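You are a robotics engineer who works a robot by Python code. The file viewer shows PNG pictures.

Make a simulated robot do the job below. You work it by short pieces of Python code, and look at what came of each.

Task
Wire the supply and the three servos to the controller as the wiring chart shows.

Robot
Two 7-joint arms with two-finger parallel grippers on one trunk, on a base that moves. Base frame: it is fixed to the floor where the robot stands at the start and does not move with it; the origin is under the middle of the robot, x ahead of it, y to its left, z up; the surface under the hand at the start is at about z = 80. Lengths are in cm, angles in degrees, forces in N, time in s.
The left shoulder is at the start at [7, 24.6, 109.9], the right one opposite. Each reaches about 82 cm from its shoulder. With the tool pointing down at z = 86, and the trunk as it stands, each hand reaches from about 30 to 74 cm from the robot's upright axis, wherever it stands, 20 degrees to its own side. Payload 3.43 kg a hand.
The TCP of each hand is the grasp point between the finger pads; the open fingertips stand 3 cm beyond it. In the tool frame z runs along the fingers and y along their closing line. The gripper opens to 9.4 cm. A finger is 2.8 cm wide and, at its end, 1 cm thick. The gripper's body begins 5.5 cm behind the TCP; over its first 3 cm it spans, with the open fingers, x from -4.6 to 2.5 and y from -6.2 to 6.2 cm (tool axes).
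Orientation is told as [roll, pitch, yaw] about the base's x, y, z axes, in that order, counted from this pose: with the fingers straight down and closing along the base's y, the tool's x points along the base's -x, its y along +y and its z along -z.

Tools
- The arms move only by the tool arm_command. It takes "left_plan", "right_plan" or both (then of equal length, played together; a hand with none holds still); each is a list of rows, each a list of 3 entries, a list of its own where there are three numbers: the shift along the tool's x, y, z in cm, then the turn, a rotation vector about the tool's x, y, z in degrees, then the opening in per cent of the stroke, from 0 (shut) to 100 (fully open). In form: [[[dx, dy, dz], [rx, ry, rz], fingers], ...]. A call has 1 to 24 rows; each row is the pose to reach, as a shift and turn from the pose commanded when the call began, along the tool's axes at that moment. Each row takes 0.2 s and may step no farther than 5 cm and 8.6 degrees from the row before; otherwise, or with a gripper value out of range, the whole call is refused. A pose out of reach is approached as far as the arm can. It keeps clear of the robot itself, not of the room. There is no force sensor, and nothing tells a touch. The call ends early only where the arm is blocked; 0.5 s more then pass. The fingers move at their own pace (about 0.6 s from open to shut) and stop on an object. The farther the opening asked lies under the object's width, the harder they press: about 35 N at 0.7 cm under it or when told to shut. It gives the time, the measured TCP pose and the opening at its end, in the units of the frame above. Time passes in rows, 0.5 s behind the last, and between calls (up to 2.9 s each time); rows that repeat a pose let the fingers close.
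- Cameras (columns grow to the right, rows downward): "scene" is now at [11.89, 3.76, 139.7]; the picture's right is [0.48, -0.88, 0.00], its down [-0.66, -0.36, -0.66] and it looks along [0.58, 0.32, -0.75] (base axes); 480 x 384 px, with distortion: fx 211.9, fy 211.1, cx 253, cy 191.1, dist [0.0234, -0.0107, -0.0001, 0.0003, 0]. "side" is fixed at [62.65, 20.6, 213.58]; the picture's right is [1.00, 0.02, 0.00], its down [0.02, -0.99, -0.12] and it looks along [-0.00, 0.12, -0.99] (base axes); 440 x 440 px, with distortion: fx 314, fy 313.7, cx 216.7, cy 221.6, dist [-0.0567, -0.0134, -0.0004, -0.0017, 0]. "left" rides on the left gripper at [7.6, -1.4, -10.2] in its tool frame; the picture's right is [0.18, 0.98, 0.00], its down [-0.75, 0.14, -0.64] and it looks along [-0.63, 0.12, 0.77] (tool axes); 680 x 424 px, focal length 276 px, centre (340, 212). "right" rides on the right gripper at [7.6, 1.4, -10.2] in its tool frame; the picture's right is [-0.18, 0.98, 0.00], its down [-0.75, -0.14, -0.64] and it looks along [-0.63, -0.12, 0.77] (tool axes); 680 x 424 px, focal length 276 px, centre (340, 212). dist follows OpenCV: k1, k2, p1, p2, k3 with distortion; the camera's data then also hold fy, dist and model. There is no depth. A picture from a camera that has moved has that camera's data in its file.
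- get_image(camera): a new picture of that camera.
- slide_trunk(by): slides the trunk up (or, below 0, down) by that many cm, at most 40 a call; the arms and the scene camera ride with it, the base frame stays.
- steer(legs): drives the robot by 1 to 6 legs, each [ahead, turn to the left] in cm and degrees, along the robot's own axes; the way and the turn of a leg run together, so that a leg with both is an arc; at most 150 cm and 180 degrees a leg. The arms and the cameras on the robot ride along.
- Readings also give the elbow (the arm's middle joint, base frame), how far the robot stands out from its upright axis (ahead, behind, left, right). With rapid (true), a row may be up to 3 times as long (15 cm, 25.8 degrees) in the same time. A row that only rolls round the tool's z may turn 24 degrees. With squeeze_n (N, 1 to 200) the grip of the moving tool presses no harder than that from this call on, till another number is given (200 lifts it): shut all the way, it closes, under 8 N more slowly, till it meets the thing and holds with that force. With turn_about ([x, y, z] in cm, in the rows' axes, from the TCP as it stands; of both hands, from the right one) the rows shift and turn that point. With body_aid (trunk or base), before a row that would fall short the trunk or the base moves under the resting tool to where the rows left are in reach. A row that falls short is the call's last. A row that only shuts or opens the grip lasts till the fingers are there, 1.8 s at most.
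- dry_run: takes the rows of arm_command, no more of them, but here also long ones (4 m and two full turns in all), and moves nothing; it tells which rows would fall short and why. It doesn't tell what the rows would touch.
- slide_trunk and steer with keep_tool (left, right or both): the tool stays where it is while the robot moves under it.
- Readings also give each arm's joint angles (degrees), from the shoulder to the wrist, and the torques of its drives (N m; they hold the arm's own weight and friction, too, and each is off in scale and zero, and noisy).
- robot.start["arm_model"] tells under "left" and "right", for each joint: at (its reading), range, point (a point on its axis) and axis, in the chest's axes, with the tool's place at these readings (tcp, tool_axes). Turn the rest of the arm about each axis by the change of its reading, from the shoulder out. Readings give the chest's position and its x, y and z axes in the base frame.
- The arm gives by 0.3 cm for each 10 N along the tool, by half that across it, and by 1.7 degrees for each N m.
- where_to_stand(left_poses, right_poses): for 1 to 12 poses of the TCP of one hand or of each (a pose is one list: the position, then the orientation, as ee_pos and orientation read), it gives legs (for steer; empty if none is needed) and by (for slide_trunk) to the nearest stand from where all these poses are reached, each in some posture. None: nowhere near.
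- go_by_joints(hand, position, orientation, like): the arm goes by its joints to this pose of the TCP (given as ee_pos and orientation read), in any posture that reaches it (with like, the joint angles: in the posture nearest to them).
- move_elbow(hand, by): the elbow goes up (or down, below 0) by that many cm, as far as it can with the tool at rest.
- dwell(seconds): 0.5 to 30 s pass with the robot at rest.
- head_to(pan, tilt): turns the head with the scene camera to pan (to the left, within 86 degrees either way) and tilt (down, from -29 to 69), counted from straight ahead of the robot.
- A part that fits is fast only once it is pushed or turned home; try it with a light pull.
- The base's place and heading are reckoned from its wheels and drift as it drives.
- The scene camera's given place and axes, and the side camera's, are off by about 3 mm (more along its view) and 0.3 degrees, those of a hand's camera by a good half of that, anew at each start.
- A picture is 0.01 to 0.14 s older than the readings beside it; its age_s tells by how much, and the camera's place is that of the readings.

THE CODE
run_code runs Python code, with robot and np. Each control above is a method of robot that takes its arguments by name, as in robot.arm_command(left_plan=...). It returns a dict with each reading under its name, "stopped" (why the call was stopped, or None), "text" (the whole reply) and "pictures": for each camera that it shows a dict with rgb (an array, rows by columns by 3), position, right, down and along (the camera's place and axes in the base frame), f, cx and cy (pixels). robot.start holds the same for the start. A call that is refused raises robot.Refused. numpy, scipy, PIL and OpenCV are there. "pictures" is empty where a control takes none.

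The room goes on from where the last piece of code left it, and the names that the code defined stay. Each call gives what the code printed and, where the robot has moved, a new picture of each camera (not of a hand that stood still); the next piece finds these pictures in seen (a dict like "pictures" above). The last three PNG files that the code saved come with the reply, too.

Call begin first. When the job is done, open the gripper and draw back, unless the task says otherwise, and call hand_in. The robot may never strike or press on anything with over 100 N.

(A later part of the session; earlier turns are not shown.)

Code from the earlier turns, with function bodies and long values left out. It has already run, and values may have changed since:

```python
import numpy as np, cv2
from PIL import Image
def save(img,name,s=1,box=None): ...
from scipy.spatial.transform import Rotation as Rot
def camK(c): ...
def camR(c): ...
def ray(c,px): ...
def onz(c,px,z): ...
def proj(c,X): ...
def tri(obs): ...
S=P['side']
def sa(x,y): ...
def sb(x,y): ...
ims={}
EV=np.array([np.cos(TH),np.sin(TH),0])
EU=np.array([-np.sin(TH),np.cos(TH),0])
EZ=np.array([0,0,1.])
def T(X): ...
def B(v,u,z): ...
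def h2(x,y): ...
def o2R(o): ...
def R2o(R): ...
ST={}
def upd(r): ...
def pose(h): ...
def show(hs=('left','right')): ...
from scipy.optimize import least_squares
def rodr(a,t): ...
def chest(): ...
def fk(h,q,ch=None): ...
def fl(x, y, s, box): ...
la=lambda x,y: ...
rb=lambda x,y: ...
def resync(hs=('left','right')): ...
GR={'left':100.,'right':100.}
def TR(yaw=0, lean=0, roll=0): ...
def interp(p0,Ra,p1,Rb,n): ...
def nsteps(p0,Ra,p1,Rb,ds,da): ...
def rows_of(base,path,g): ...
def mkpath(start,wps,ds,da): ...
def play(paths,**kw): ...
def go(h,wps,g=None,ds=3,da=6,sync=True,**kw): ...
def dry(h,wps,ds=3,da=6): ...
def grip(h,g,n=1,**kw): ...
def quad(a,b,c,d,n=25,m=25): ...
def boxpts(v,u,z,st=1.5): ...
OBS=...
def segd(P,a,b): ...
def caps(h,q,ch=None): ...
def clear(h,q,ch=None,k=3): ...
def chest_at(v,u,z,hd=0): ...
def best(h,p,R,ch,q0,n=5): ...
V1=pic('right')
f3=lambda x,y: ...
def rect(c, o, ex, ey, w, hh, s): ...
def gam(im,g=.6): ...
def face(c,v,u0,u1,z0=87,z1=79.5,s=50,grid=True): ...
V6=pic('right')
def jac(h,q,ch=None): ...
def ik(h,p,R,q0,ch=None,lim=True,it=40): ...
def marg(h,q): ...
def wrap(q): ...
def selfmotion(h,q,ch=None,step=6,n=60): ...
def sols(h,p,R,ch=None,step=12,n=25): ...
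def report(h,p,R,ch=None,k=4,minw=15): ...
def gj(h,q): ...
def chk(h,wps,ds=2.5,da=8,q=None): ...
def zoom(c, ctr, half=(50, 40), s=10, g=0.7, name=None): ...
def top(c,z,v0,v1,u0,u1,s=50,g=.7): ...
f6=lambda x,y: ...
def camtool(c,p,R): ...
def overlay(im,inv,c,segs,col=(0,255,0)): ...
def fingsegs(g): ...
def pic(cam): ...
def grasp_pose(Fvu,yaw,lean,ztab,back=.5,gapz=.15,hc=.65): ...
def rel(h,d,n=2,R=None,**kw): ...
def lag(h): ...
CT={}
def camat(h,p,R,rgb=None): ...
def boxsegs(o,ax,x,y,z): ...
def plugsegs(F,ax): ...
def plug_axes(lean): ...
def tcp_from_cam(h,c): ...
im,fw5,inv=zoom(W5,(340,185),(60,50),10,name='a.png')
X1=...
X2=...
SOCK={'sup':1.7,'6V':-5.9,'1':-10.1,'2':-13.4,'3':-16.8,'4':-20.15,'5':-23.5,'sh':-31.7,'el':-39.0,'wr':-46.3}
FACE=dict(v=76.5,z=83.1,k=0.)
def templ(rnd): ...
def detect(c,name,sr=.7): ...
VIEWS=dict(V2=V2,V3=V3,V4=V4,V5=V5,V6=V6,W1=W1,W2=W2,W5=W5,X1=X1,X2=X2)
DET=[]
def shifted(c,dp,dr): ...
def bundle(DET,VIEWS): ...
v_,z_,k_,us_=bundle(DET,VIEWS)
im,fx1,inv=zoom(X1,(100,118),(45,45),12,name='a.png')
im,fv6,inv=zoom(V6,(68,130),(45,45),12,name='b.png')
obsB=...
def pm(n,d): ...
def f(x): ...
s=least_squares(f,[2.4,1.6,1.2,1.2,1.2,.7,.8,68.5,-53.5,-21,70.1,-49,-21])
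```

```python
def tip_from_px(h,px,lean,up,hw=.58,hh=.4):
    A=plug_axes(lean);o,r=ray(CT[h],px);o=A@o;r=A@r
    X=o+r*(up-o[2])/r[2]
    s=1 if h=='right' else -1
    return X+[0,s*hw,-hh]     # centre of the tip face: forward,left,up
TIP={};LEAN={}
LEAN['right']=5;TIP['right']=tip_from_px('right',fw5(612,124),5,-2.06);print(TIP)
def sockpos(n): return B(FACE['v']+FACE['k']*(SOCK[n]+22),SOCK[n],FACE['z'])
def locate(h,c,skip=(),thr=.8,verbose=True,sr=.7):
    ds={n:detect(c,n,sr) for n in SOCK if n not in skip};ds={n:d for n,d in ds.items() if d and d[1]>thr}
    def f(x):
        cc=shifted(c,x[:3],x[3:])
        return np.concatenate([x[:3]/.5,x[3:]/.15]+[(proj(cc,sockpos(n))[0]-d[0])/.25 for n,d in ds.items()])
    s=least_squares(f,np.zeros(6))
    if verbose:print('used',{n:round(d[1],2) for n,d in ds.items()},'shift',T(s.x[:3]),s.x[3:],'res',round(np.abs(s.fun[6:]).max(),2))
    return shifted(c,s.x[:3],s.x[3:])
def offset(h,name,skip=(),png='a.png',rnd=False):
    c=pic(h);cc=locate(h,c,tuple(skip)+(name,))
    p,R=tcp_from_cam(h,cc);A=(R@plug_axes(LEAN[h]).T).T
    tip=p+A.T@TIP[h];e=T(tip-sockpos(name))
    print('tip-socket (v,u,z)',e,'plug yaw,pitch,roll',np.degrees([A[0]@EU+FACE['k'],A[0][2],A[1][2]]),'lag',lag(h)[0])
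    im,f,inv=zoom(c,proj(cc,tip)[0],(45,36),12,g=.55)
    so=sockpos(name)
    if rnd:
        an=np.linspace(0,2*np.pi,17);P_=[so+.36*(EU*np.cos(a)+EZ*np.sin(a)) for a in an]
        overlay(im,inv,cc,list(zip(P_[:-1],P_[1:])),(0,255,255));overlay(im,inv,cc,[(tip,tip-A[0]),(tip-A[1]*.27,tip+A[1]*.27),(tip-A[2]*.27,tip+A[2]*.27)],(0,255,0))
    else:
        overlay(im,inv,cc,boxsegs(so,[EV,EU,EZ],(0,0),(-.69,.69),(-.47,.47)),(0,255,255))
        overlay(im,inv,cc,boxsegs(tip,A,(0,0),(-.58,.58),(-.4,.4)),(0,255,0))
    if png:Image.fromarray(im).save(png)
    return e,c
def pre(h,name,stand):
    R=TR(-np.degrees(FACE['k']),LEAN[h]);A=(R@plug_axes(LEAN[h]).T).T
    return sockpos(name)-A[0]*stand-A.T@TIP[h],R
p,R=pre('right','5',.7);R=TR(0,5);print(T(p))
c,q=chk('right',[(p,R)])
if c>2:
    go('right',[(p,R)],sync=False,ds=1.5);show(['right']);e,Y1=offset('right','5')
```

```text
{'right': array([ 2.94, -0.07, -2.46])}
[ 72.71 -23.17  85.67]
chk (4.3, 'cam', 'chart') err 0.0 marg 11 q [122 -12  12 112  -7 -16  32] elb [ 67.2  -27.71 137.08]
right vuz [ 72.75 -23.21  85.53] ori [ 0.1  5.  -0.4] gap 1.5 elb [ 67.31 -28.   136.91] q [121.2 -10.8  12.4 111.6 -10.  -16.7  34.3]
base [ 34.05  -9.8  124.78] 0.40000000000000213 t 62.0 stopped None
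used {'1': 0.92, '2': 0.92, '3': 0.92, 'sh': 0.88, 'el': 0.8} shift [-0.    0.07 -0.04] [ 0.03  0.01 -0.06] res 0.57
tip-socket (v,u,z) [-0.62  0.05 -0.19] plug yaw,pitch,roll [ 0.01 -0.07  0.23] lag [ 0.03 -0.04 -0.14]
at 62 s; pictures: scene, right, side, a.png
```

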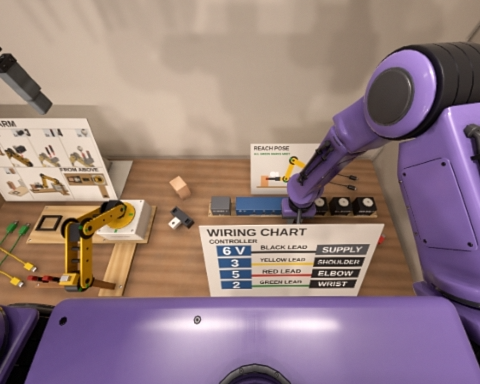

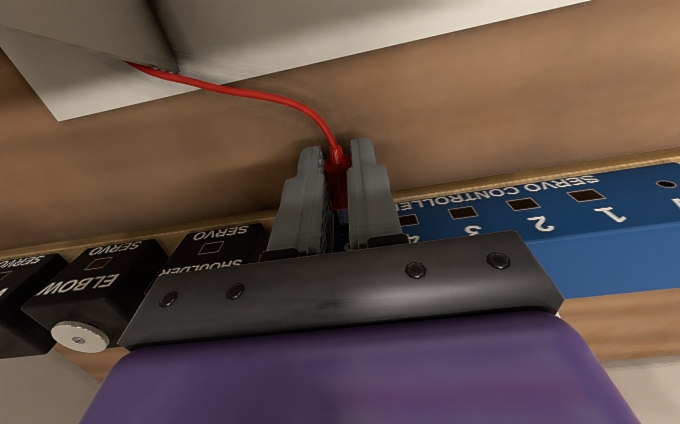

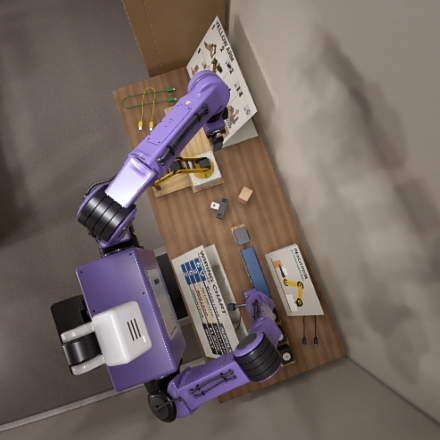

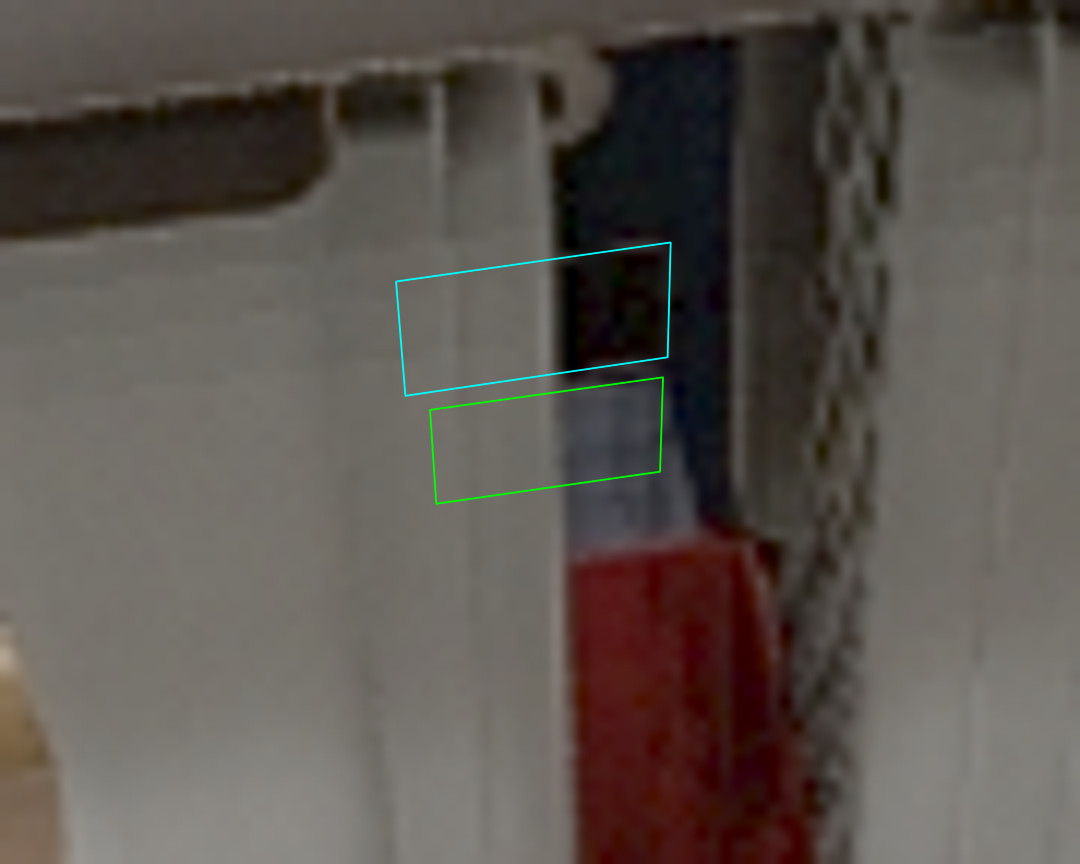

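```python
TIP['right']=tip_from_px('right',fw5(612,124),5,-1.96);print(TIP)
rel('right',(.5,-.04,.1));e,Y2=offset('right','5')
print(ST['right_joint torques'])
```

```text
{'right': array([ 2.87, -0.06, -2.36])}
used {'1': 0.92, '2': 0.91, '3': 0.91, 'sh': 0.88} shift [ 0.06 -0.04  0.01] [ 0.1   0.04 -0.02] res 0.43
tip-socket (v,u,z) [-0.13  0.01 -0.02] plug yaw,pitch,roll [ 0.07 -0.07  0.26] lag [ 0.13 -0.09 -0.09]
[13.63, 2.34, 1.57, 0.11, 0.21, 0.06, -0.15]
at 63 s; pictures: scene, right, side, a.png
```

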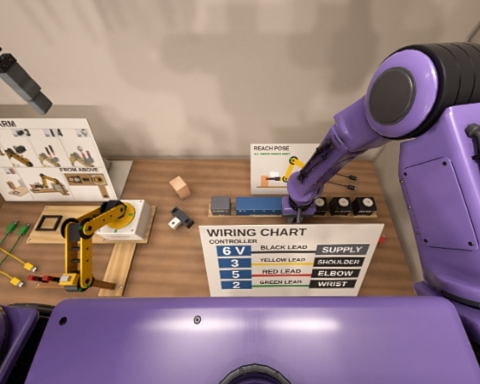

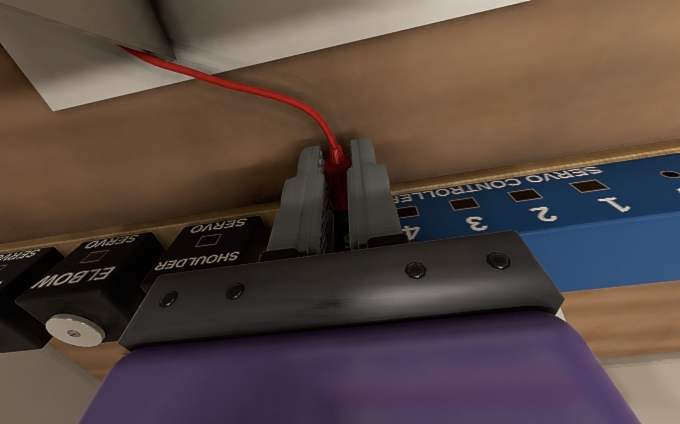

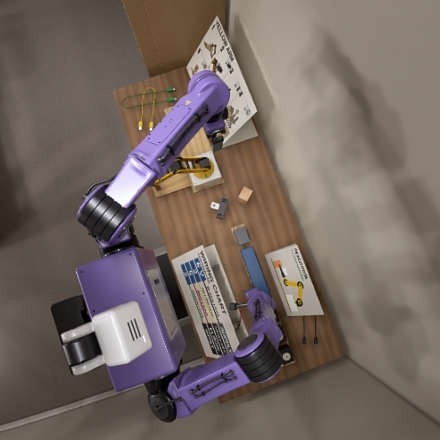

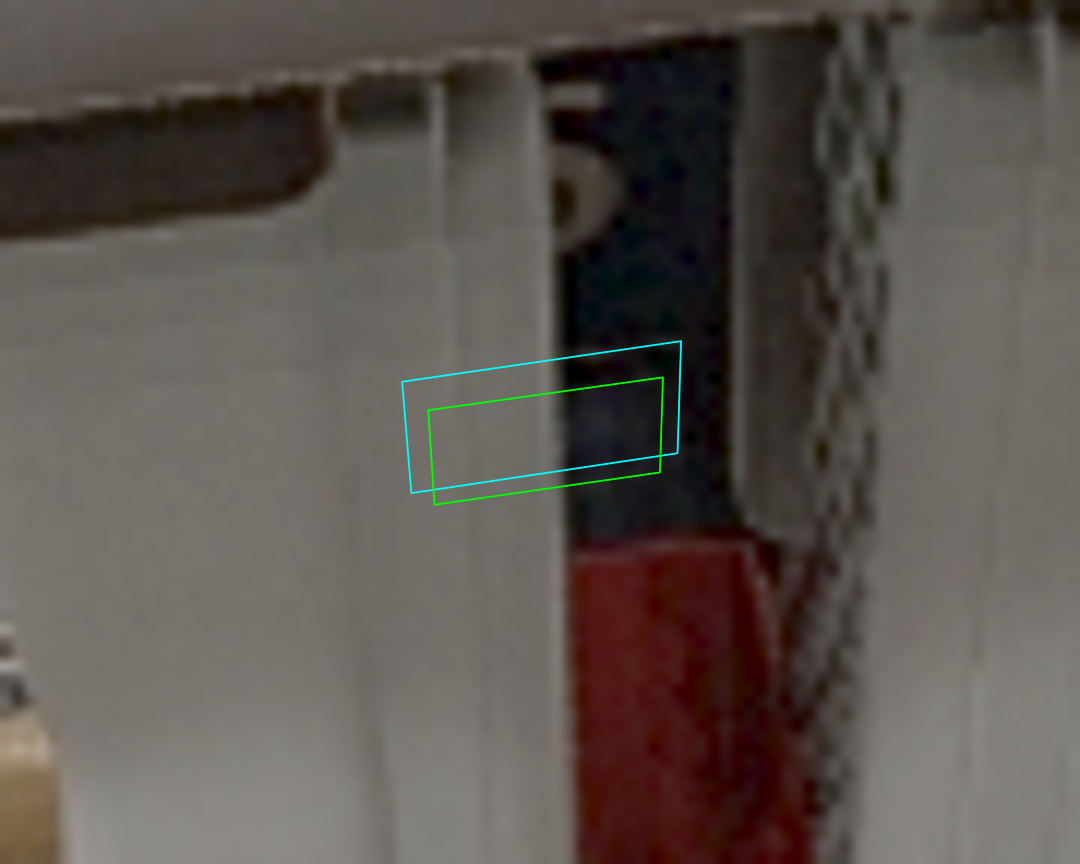

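```python
def force(h,t0):
    q=np.array(ST[h+'_joint angles']);p,R,pts,axs=fk(h,q);p=p+R[:,2]*2.4
    J=np.cross(axs,(p-pts)/100);w=1/np.array([.4,.4,.3,.25,.08,.08,.08])
    d=np.array(ST[h+'_joint torques'])-t0
    return T(np.linalg.lstsq(J*w[:,None],d*w,rcond=None)[0])
def meas(h,name,skip=()):
    c=pic(h);cc=locate(h,c,tuple(skip)+(name,),verbose=False)
    p,R=tcp_from_cam(h,cc);A=(R@plug_axes(LEAN[h]).T).T
    return T(p+A.T@TIP[h]-sockpos(name))
def push(h,name,steps,t0,fmax=18,skip=()):
    for d in steps:
        rel(h,(d,0,0),n=2);e=meas(h,name,skip);F=force(h,t0)
        print('step',d,'e',e,'lag',lag(h)[0],lag(h)[1],'F',F,'gap',ST[h+'_finger_gap'])
        if np.linalg.norm(F)>fmax:break
tq0=np.array(ST['right_joint torques'])
push('right','5',[.25,.25,.25],tq0,12)
e,Y3=offset('right','5')
```

```text
step 0.25 e [0.06 0.03 0.03] lag [ 0.05 -0.1  -0.03] [-0.1   0.1   0.31] F [ 2.03 -1.63 -0.04] gap 1.5
step 0.25 e [0.24 0.03 0.02] lag [-0.02 -0.07 -0.11] [-0.1   0.1   0.31] F [ 4.58 -1.29 -3.12] gap 1.5
step 0.25 e [0.47 0.04 0.04] lag [-0.01  0.09 -0.05] [-0.   0.3  0.3] F [ 3.57 -1.04 -0.19] gap 1.5
used {'1': 0.91, '2': 0.91, '3': 0.91, 'sh': 0.87} shift [0.02 0.07 0.11] [ 0.13  0.05 -0.04] res 0.49
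tip-socket (v,u,z) [0.47 0.04 0.04] plug yaw,pitch,roll [ 0.09 -0.19  0.2 ] lag [-0.01  0.09 -0.05]
at 65 s; pictures: scene, right, side, a.png
```

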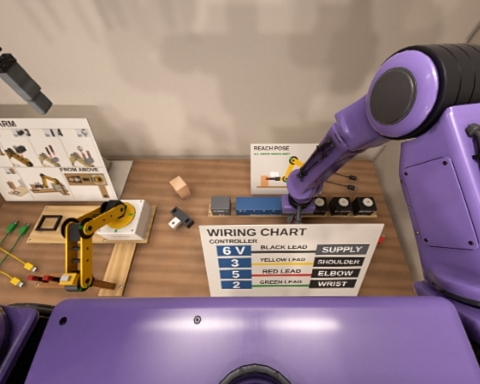

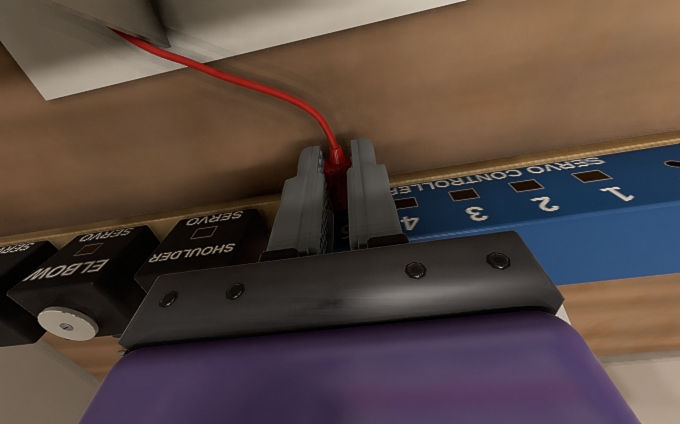

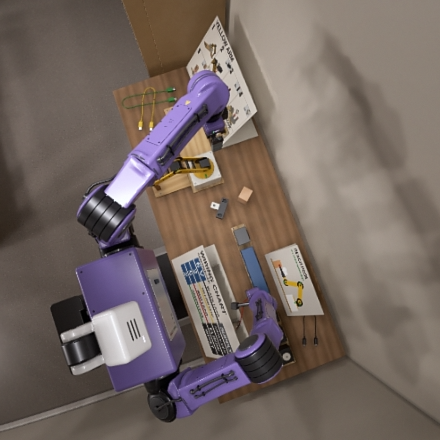

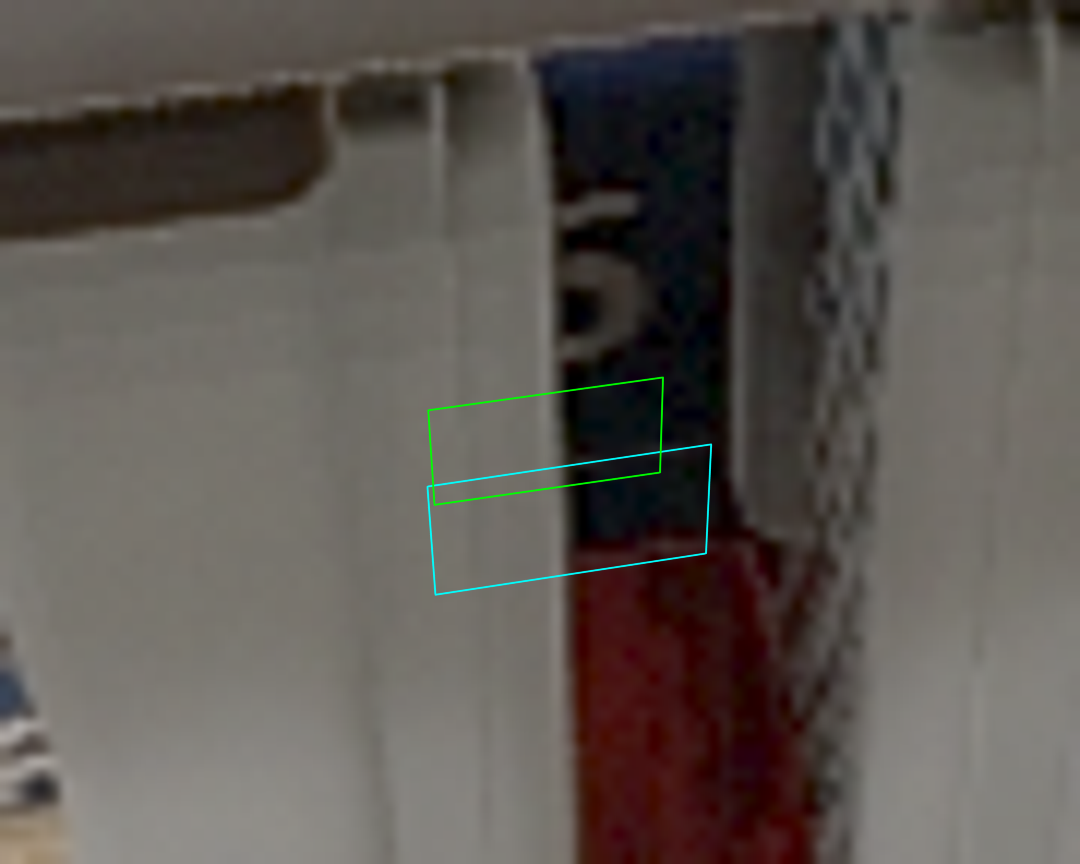

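```python
push('right','5',[.25,.25,.2,.15,.15],tq0,16)
e,Y4=offset('right','5')
```

```text
step 0.25 e [0.53 0.03 0.04] lag [-0.18 -0.08 -0.1 ] [-0.1   0.6   0.31] F [ 5.89 -0.37  0.47] gap 1.5
step 0.25 e [0.61 0.03 0.04] lag [-0.27 -0.07 -0.14] [-0.1   0.5   0.31] F [ 7.33 -0.18 -2.18] gap 1.5
step 0.2 e [0.69 0.03 0.03] lag [-0.43 -0.15  0.01] [-0.   0.5  0.2] F [10.74 -0.78 -2.94] gap 1.5
step 0.15 e [1.02 0.03 0.03] lag [-0.23 -0.02 -0.02] [-0.   0.4  0.1] F [ 9.06 -0.83  0.3 ] gap 1.5
step 0.15 e [1.1  0.03 0.04] lag [-0.4  -0.14  0.02] [-0.   0.3  0.3] F [ 8.47 -1.52 -2.39] gap 1.5
used {'1': 0.89, '2': 0.9, '3': 0.89, 'sh': 0.86} shift [-0.06 -0.13 -0.12] [0.01 0.01 0.02] res 0.28
tip-socket (v,u,z) [1.1  0.03 0.04] plug yaw,pitch,roll [ 0.3  -0.14  0.2 ] lag [-0.4  -0.14  0.02]
at 69 s; pictures: scene, right, side, a.png
```

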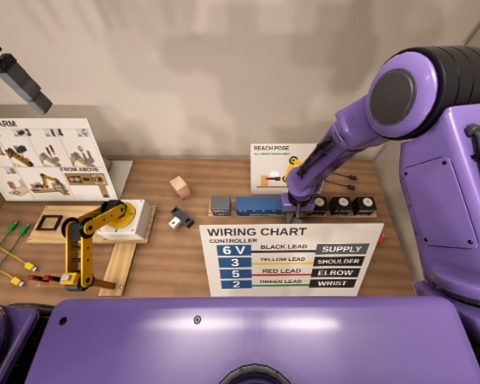

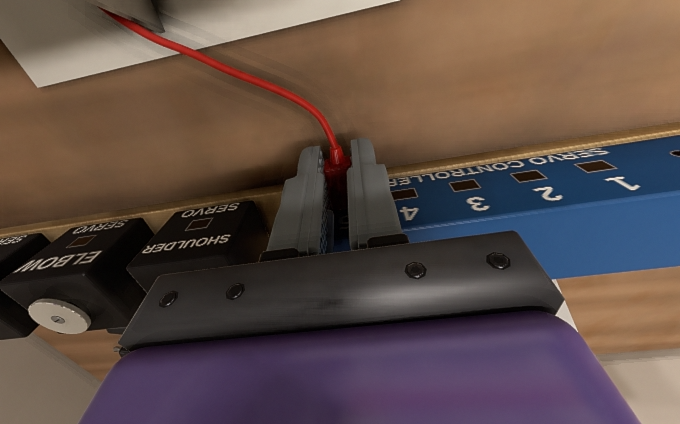

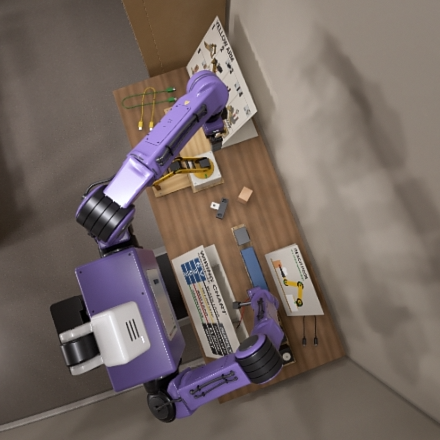

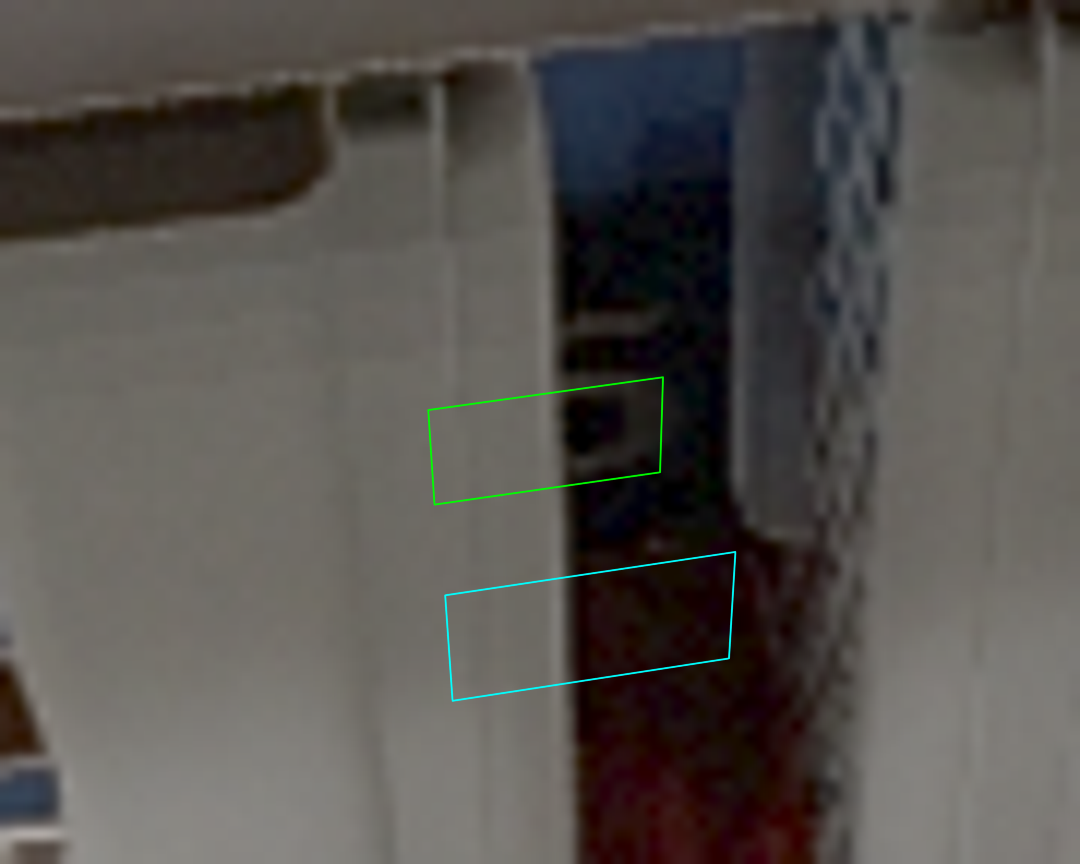

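```python
push('right','5',[.15,.15,.15],tq0,16)
```

```text
step 0.15 e [1.1  0.03 0.03] lag [-0.54 -0.15  0.03] [-0.   0.6  0.2] F [10.95 -0.92 -0.44] gap 1.5
step 0.15 e [1.1  0.03 0.03] lag [-0.68 -0.15  0.03] [-0.1   0.7   0.11] F [13.85 -1.24 -1.35] gap 1.5
step 0.15 e [1.11 0.03 0.03] lag [-0.82 -0.14  0.04] [0.1  0.9  0.09] F [17.89 -1.06  0.29] gap 1.5
at 70 s; pictures: scene, side
```

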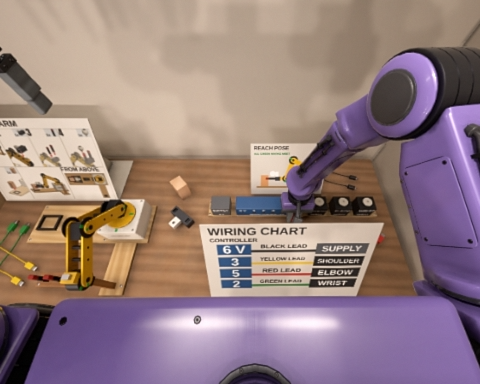

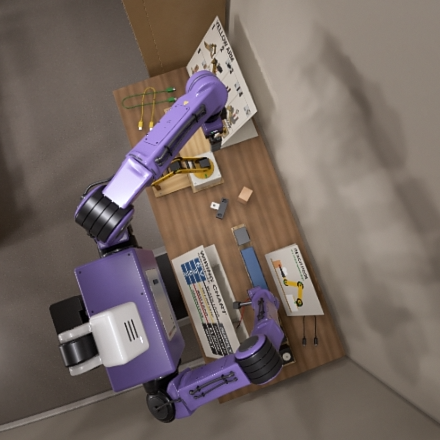

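```python
push('right','5',[-.85,-.15,.5,-.35],tq0,30)
grip('right',32,2);print(ST['right_finger_gap'],meas('right','5'))
rel('right',(-.3,0,3.5),n=4)
Y5=pic('right')
im,f,inv=zoom(Y5,(340,170),(80,55),9,name='a.png')
```

```text
step -0.85 e [1.1  0.03 0.04] lag [ 0.   -0.14  0.01] [-0.1   0.2   0.21] F [ 4.28 -1.01  1.37] gap 1.5
step -0.15 e [1.1  0.03 0.04] lag [ 0.14 -0.14  0.01] [ 0.  -0.1  0.4] F [ 1.21  0.4  -1.22] gap 1.5
step 0.5 e [1.1  0.03 0.03] lag [-0.35 -0.14  0.02] [-0.   0.2  0.1] F [ 8.77 -0.58 -2.59] gap 1.5
step -0.35 e [1.1  0.03 0.03] lag [-0.01 -0.14  0.01] [-0.2   0.1   0.22] F [ 3.54  0.3  -1.29] gap 1.5
2.96 [ 1.19  0.04 -0.06]
at 75 s; pictures: scene, right, left, side, a.png
```

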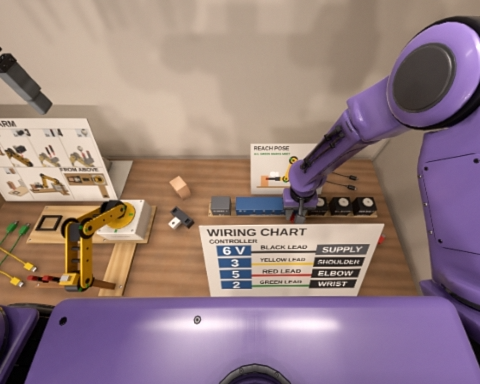

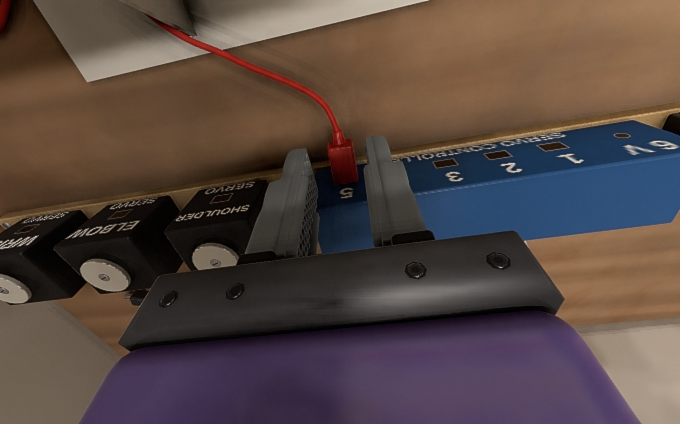

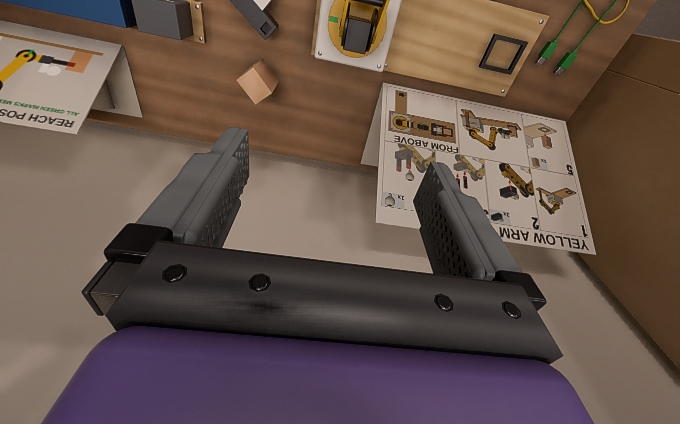

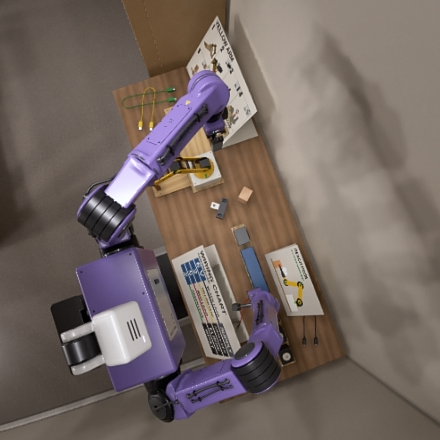

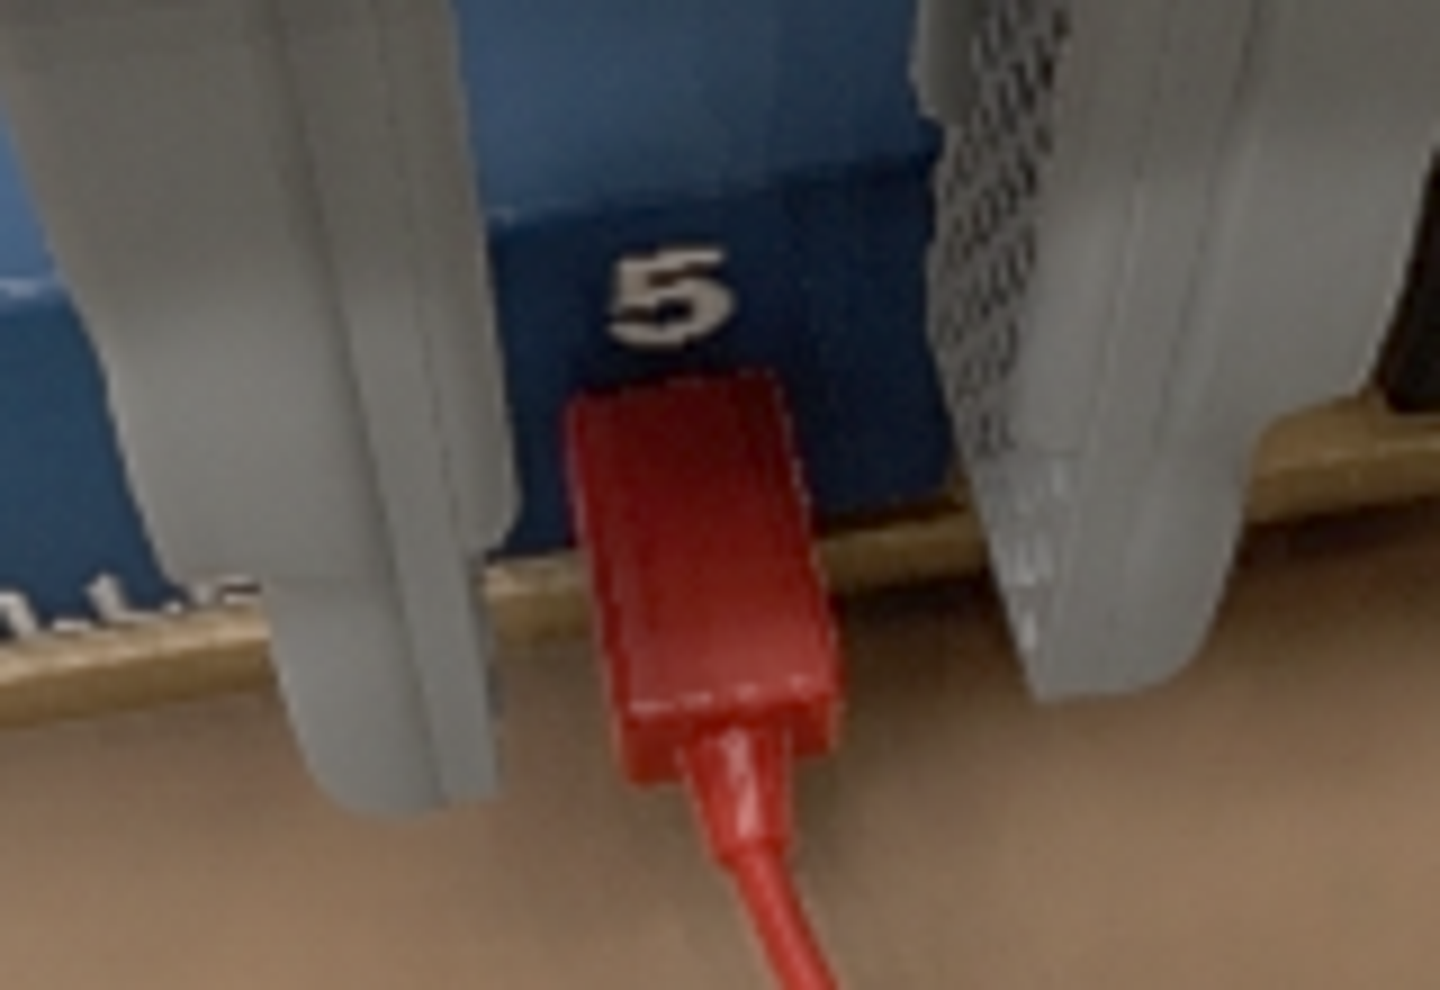

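```python
wp=[(B(74,-30,91.5),TR(0,5)),(B(73,-43,91.5),TR(-10,5)),(B(70,-48,88),TR(-20,5))]
c,q=chk('right',wp)
if c>2:
    go('right',wp,sync=False,g=38,ds=2,da=4);Z1=pic('right');show(['right'])
save(Z1['rgb'][::-1,::-1],'a.png',2)
save(top(Z1,81.3,58,74,-42,-62,55),'b.png')
```

```text
chk (2.4, 'cam', 'chart') err 0.0 marg 17 q [130  25 -14 118 -17 -17  18] elb [ 63.25 -47.2  139.43]
right vuz [ 70.14 -48.13  87.8 ] ori [  0.   5. -20.] gap 3.58 elb [ 63.41 -47.07 139.38] q [130.1  24.5 -14.1 117.2 -15.6 -16.6  16.1]
base [ 34.05  -9.8  124.78] 0.40000000000000213 t 78.6 stopped None
at 79 s; pictures: scene, right, side, a.png, b.png
```

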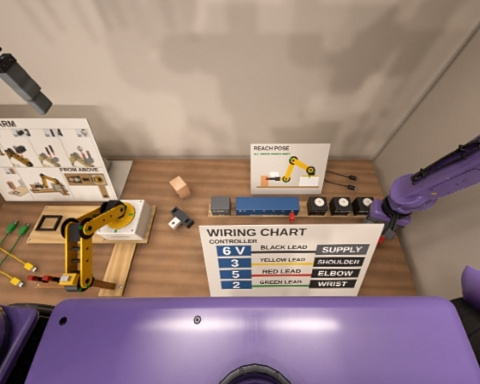

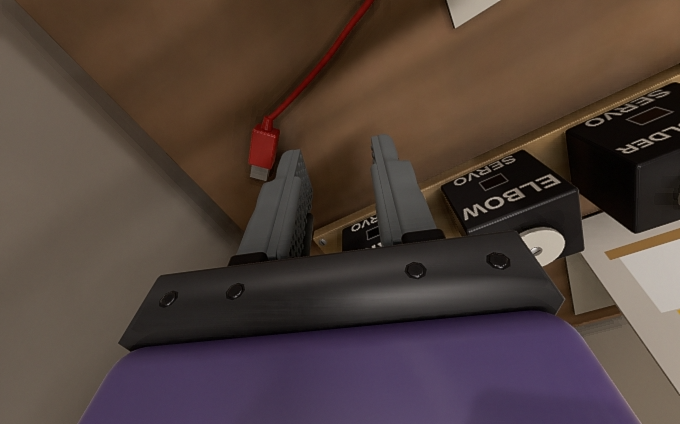

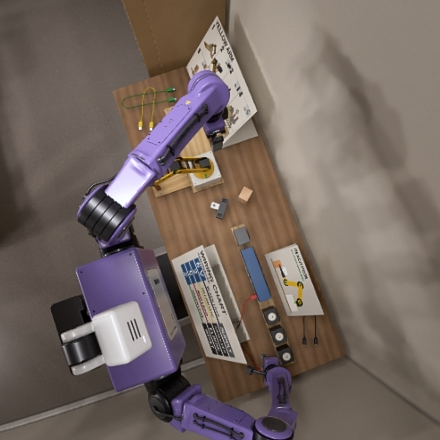

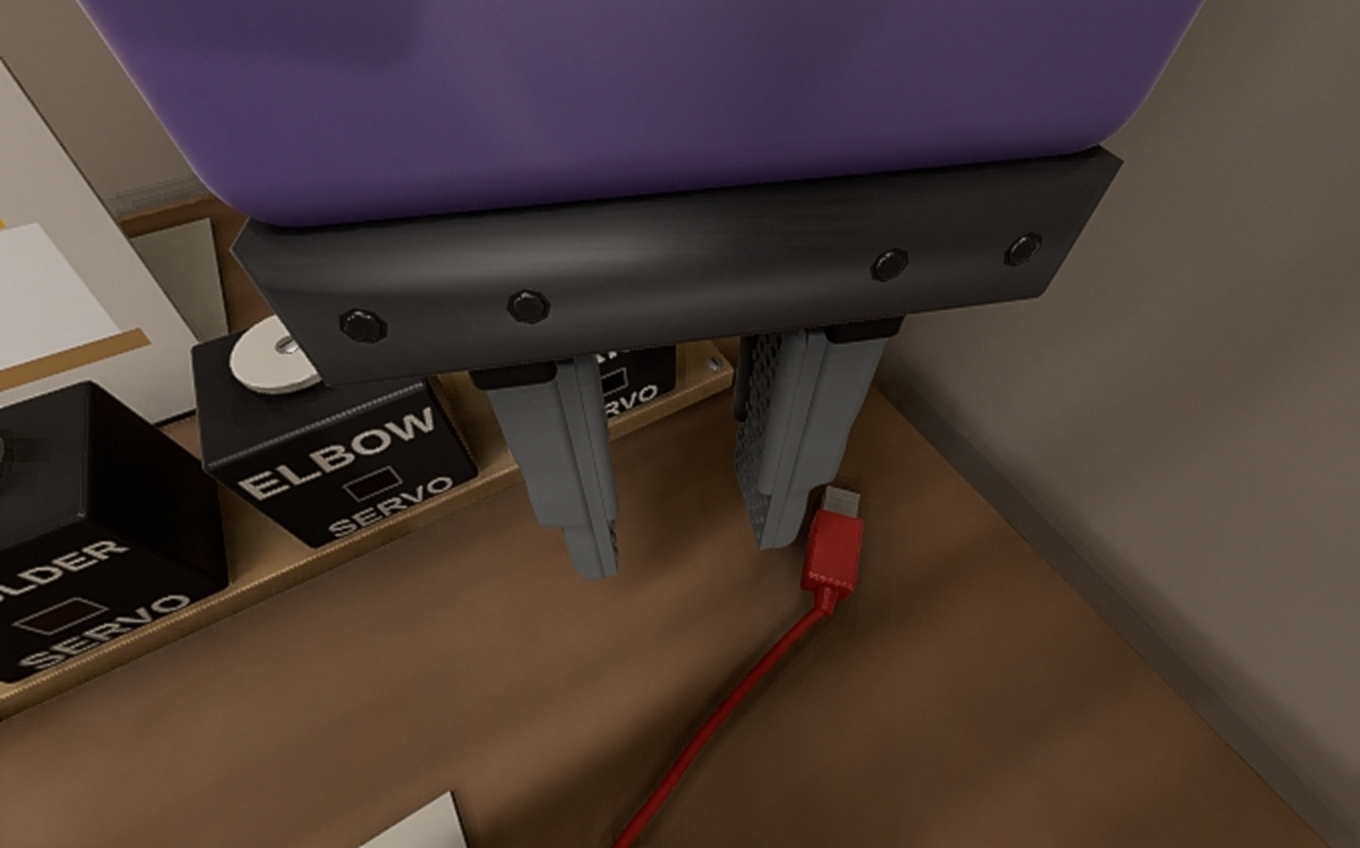

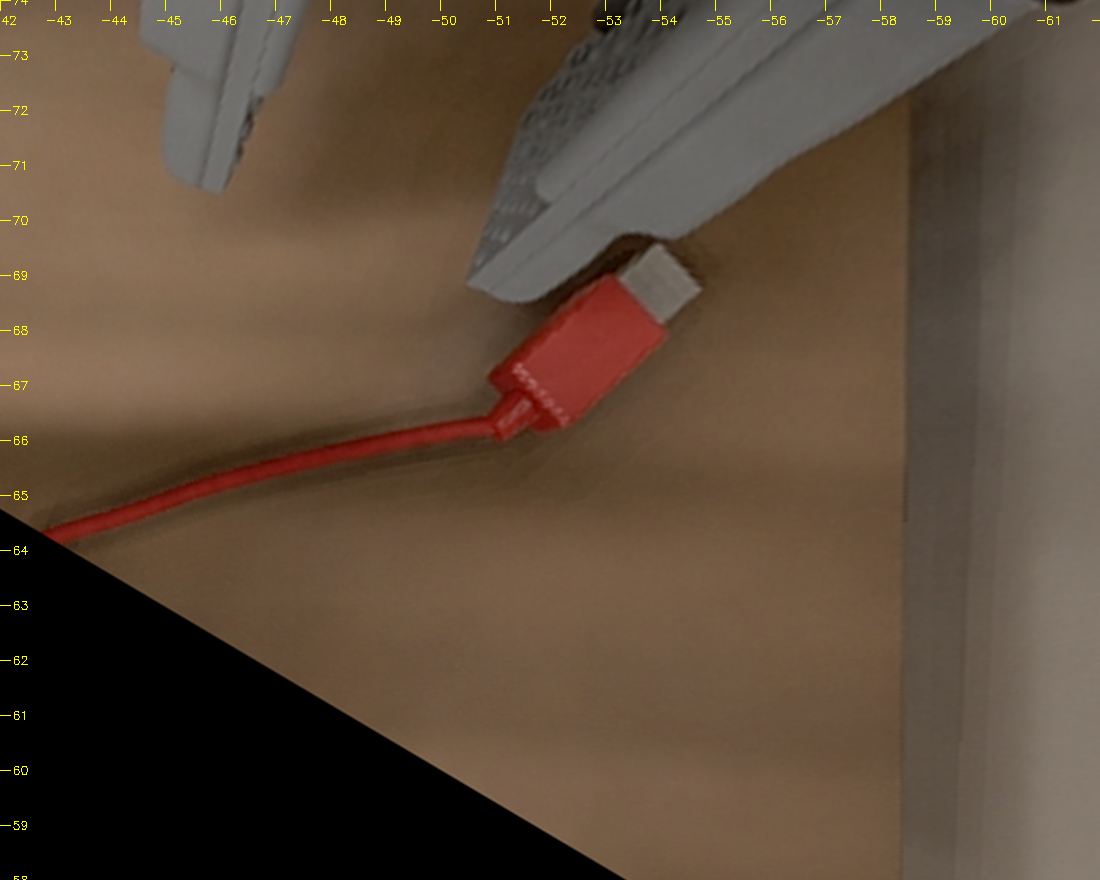

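```python
# wall corner (vertical line) from several pictures
def hray(c,px):
    o,r=ray(c,px);o=T(o)[:2];r=T(r)[:2];return o,r/np.linalg.norm(r)
rays=[hray(V1,fl(1245,5,2,(0,0))),hray(V1,fl(1120,185,2,(0,0))),hray(S,sa(1035,1465)),hray(ims[(20,65)],h2(800,60)),hray(ims[(-35,55)],h2(290,160))]
A=sum(np.eye(2)-np.outer(r,r) for o,r in rays);b=sum((np.eye(2)-np.outer(r,r))@o for o,r in rays);X=np.linalg.solve(A,b);print('corner',X,[round(float((X-o)[0]*r[1]-(X-o)[1]*r[0]),2) for o,r in rays])
def fitplug(c,F0,yaw0,col,ztop=81.3,L=2.42,W=1.55):
    # rectified view with an outline of the guess
    s=100;v0,v1,u0,u1=F0[0]-4.5,F0[0]+3.5,F0[1]+4,F0[1]-4
    im=top(c,ztop,v0,v1,u0,u1,s,.6);a=np.array([np.cos(np.radians(yaw0)),np.sin(np.radians(yaw0))]);n=np.array([-a[1],a[0]])
    P_=[np.array(F0)+a*x+n*y for x,y in[(0,W/2),(0,-W/2),(-L,-W/2),(-L,W/2)]]
    P_=np.array([[(u0-p[1])*s,(v1-p[0])*s] for p in P_]).astype(np.int32);cv2.polylines(im,[P_],True,col,1,cv2.LINE_AA);return im
save(fitplug(Z1,(68.5,-53.6),-45,(0,255,0)),'a.png')
pg,Rg=grasp_pose((68.5,-53.6),-45,2,80,back=.4,gapz=.2);print(T(pg))
c,q=chk('right',[(pg+[0,0,4],Rg),(pg,Rg)]);print(clear('right',q,k=6))
```

```text
corner [102.7  -60.35] [-0.43, 0.2, 0.21, -0.12, 0.16]
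[ 67.29 -52.39  83.25]
chk (1.3, 'body2', 'rwall') err 0.0 marg 25 q [123  32 -17 114 -10  -6  22] elb [ 63.26 -50.59 135.43]
[(1.3, 'body2', 'rwall'), (2.7, 'wrist', 'rwall'), (2.9, 'elbow', 'rwall'), (3.0, 'fore1', 'rwall'), (3.5, 'body1', 'rwall'), (3.7, 'fore', 'rwall')]
at 79 s; pictures: a.png
```

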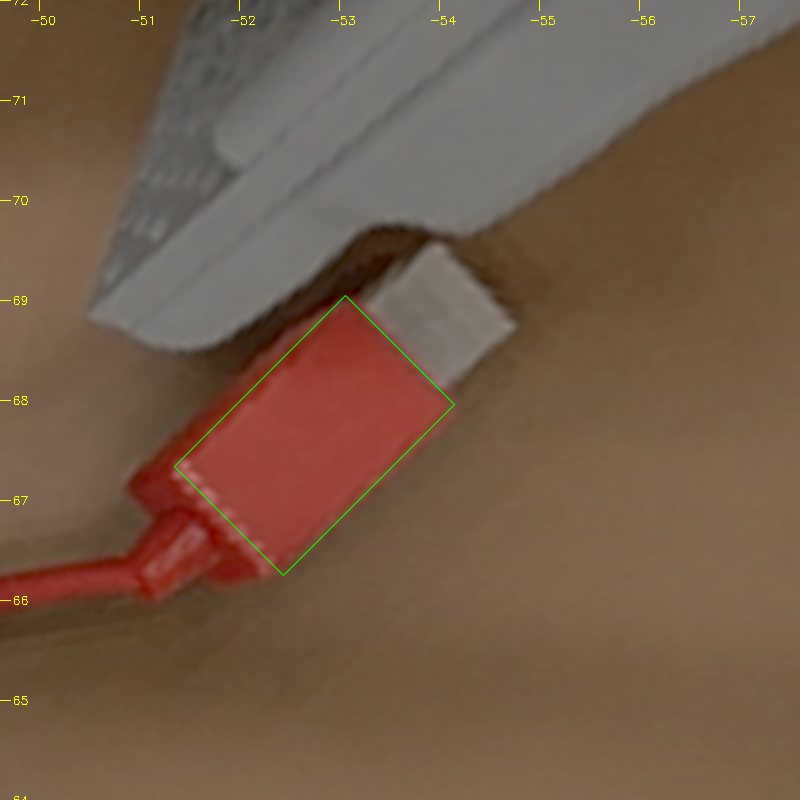

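```python
def clear(h,q,ch=None,k=3):
    out=[]
    for n,(a,b,r) in caps(h,q,ch).items():
        for on,Pp in OBS.items(): out.append((round(float(segd(Pp,a,b)-r),1),n,on))
        out.append((round(float(min(a@EU,b@EU)+60.4-r),1),n,'rwall'));out.append((round(float(102.7-max(a@EV,b@EV)-r),1),n,'bwall'))
    return sorted(out)[:k]
pg,Rg=grasp_pose((68.5,-53.6),-45,4,80,back=.45,gapz=.3);pg=pg+B(.707,.707,0)*2.8;print(T(pg))
c,q=chk('right',[(pg+[0,0,4],Rg),(pg,Rg)]);print(clear('right',q,k=6))
if c>1.5:
    go('right',[(pg+[0,0,4],Rg),(pg+[0,0,1.6],Rg)],g=88,sync=False,ds=1,da=4);show(['right']);print(lag('right'))
    Z2=pic('right');im,f,inv=zoom(Z2,(340,170),(150,80),5,name='a.png')
```

```text
[ 69.3  -50.45  83.39]
chk (2.0, 'body2', 'rwall') err 0.0 marg 27 q [122  30 -14 111  -7 -11  25] elb [ 64.22 -49.29 135.31]
[(2.0, 'body2', 'rwall'), (3.0, 'wrist', 'rwall'), (3.1, 'elbow', 'rwall'), (3.4, 'fore1', 'rwall'), (4.0, 'fore', 'rwall'), (4.2, 'body1', 'rwall')]
right vuz [ 69.48 -50.65  84.88] ori [  0.1   4.6 -44.9] gap 8.27 elb [ 63.82 -49.31 136.61] q [124.8  29.4 -15.5 112.9  -6.2 -13.2  25. ]
base [ 34.05  -9.8  124.78] 0.40000000000000213 t 81.0 stopped None
(array([ 0.18, -0.2 , -0.11]), array([-0.49,  0.35, -0.09]))
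at 81 s; pictures: scene, right, side, a.png
```

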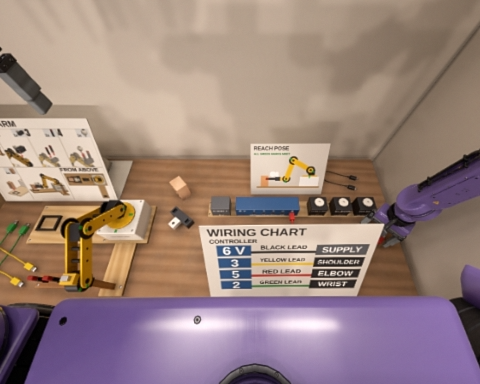

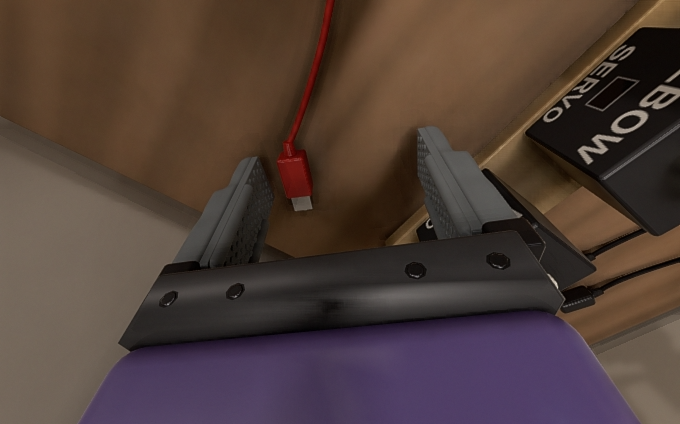

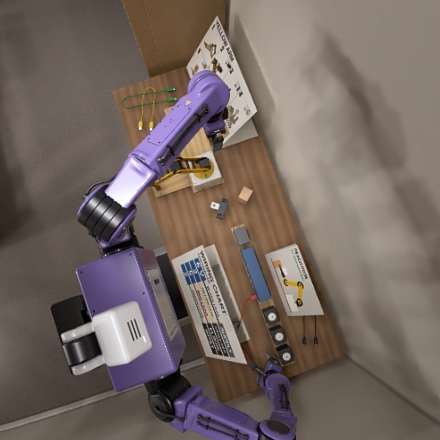

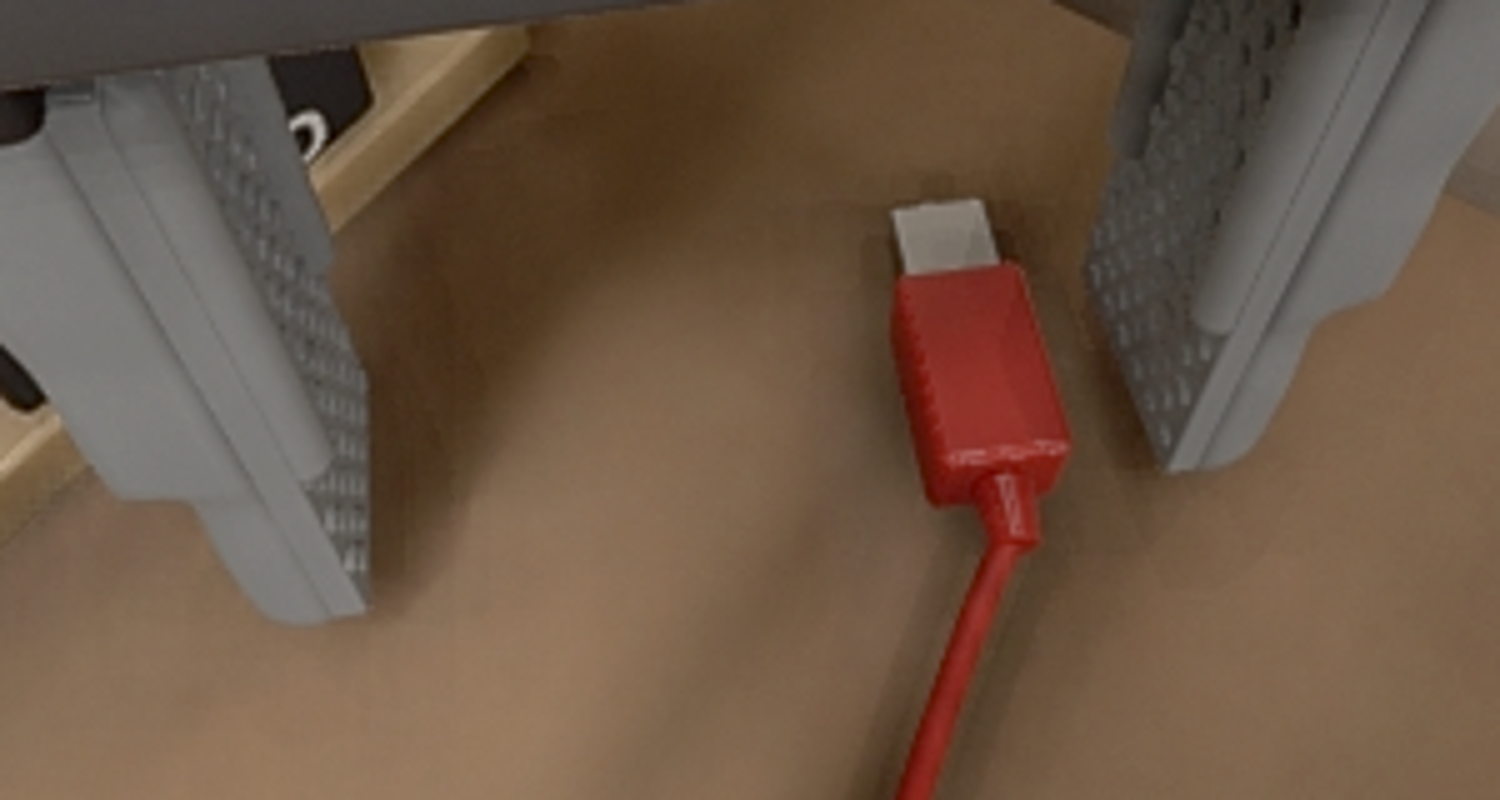

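```python
def ramp(h,g1,n):
    g0=GR[h];rows=[[[0,0,0],[0,0,0],float(g0+(g1-g0)*k/n)] for k in range(1,n+1)]
    GR[h]=g1;return upd(robot.arm_command(**{h+'_plan':rows}))
go('right',[(pg,Rg)],sync=False,ds=.8);print(lag('right'))
ramp('right',26,12);show(['right'])
Z3=pic('right');im,fz3,inv=zoom(Z3,(340,185),(60,50),10,name='a.png')
```

```text
(array([ 0.11, -0.17, -0.17]), array([-0.49,  0.35, -0.09]))
right vuz [ 69.39 -50.61  83.21] ori [  0.2   3.8 -44.9] gap 2.47 elb [ 64.24 -49.07 135.54] q [121.3  29.7 -14.1 111.4  -6.6 -10.6  24.4]
base [ 34.05  -9.8  124.78] 0.40000000000000213 t 85.6 stopped None
at 86 s; pictures: scene, right, side, a.png
```

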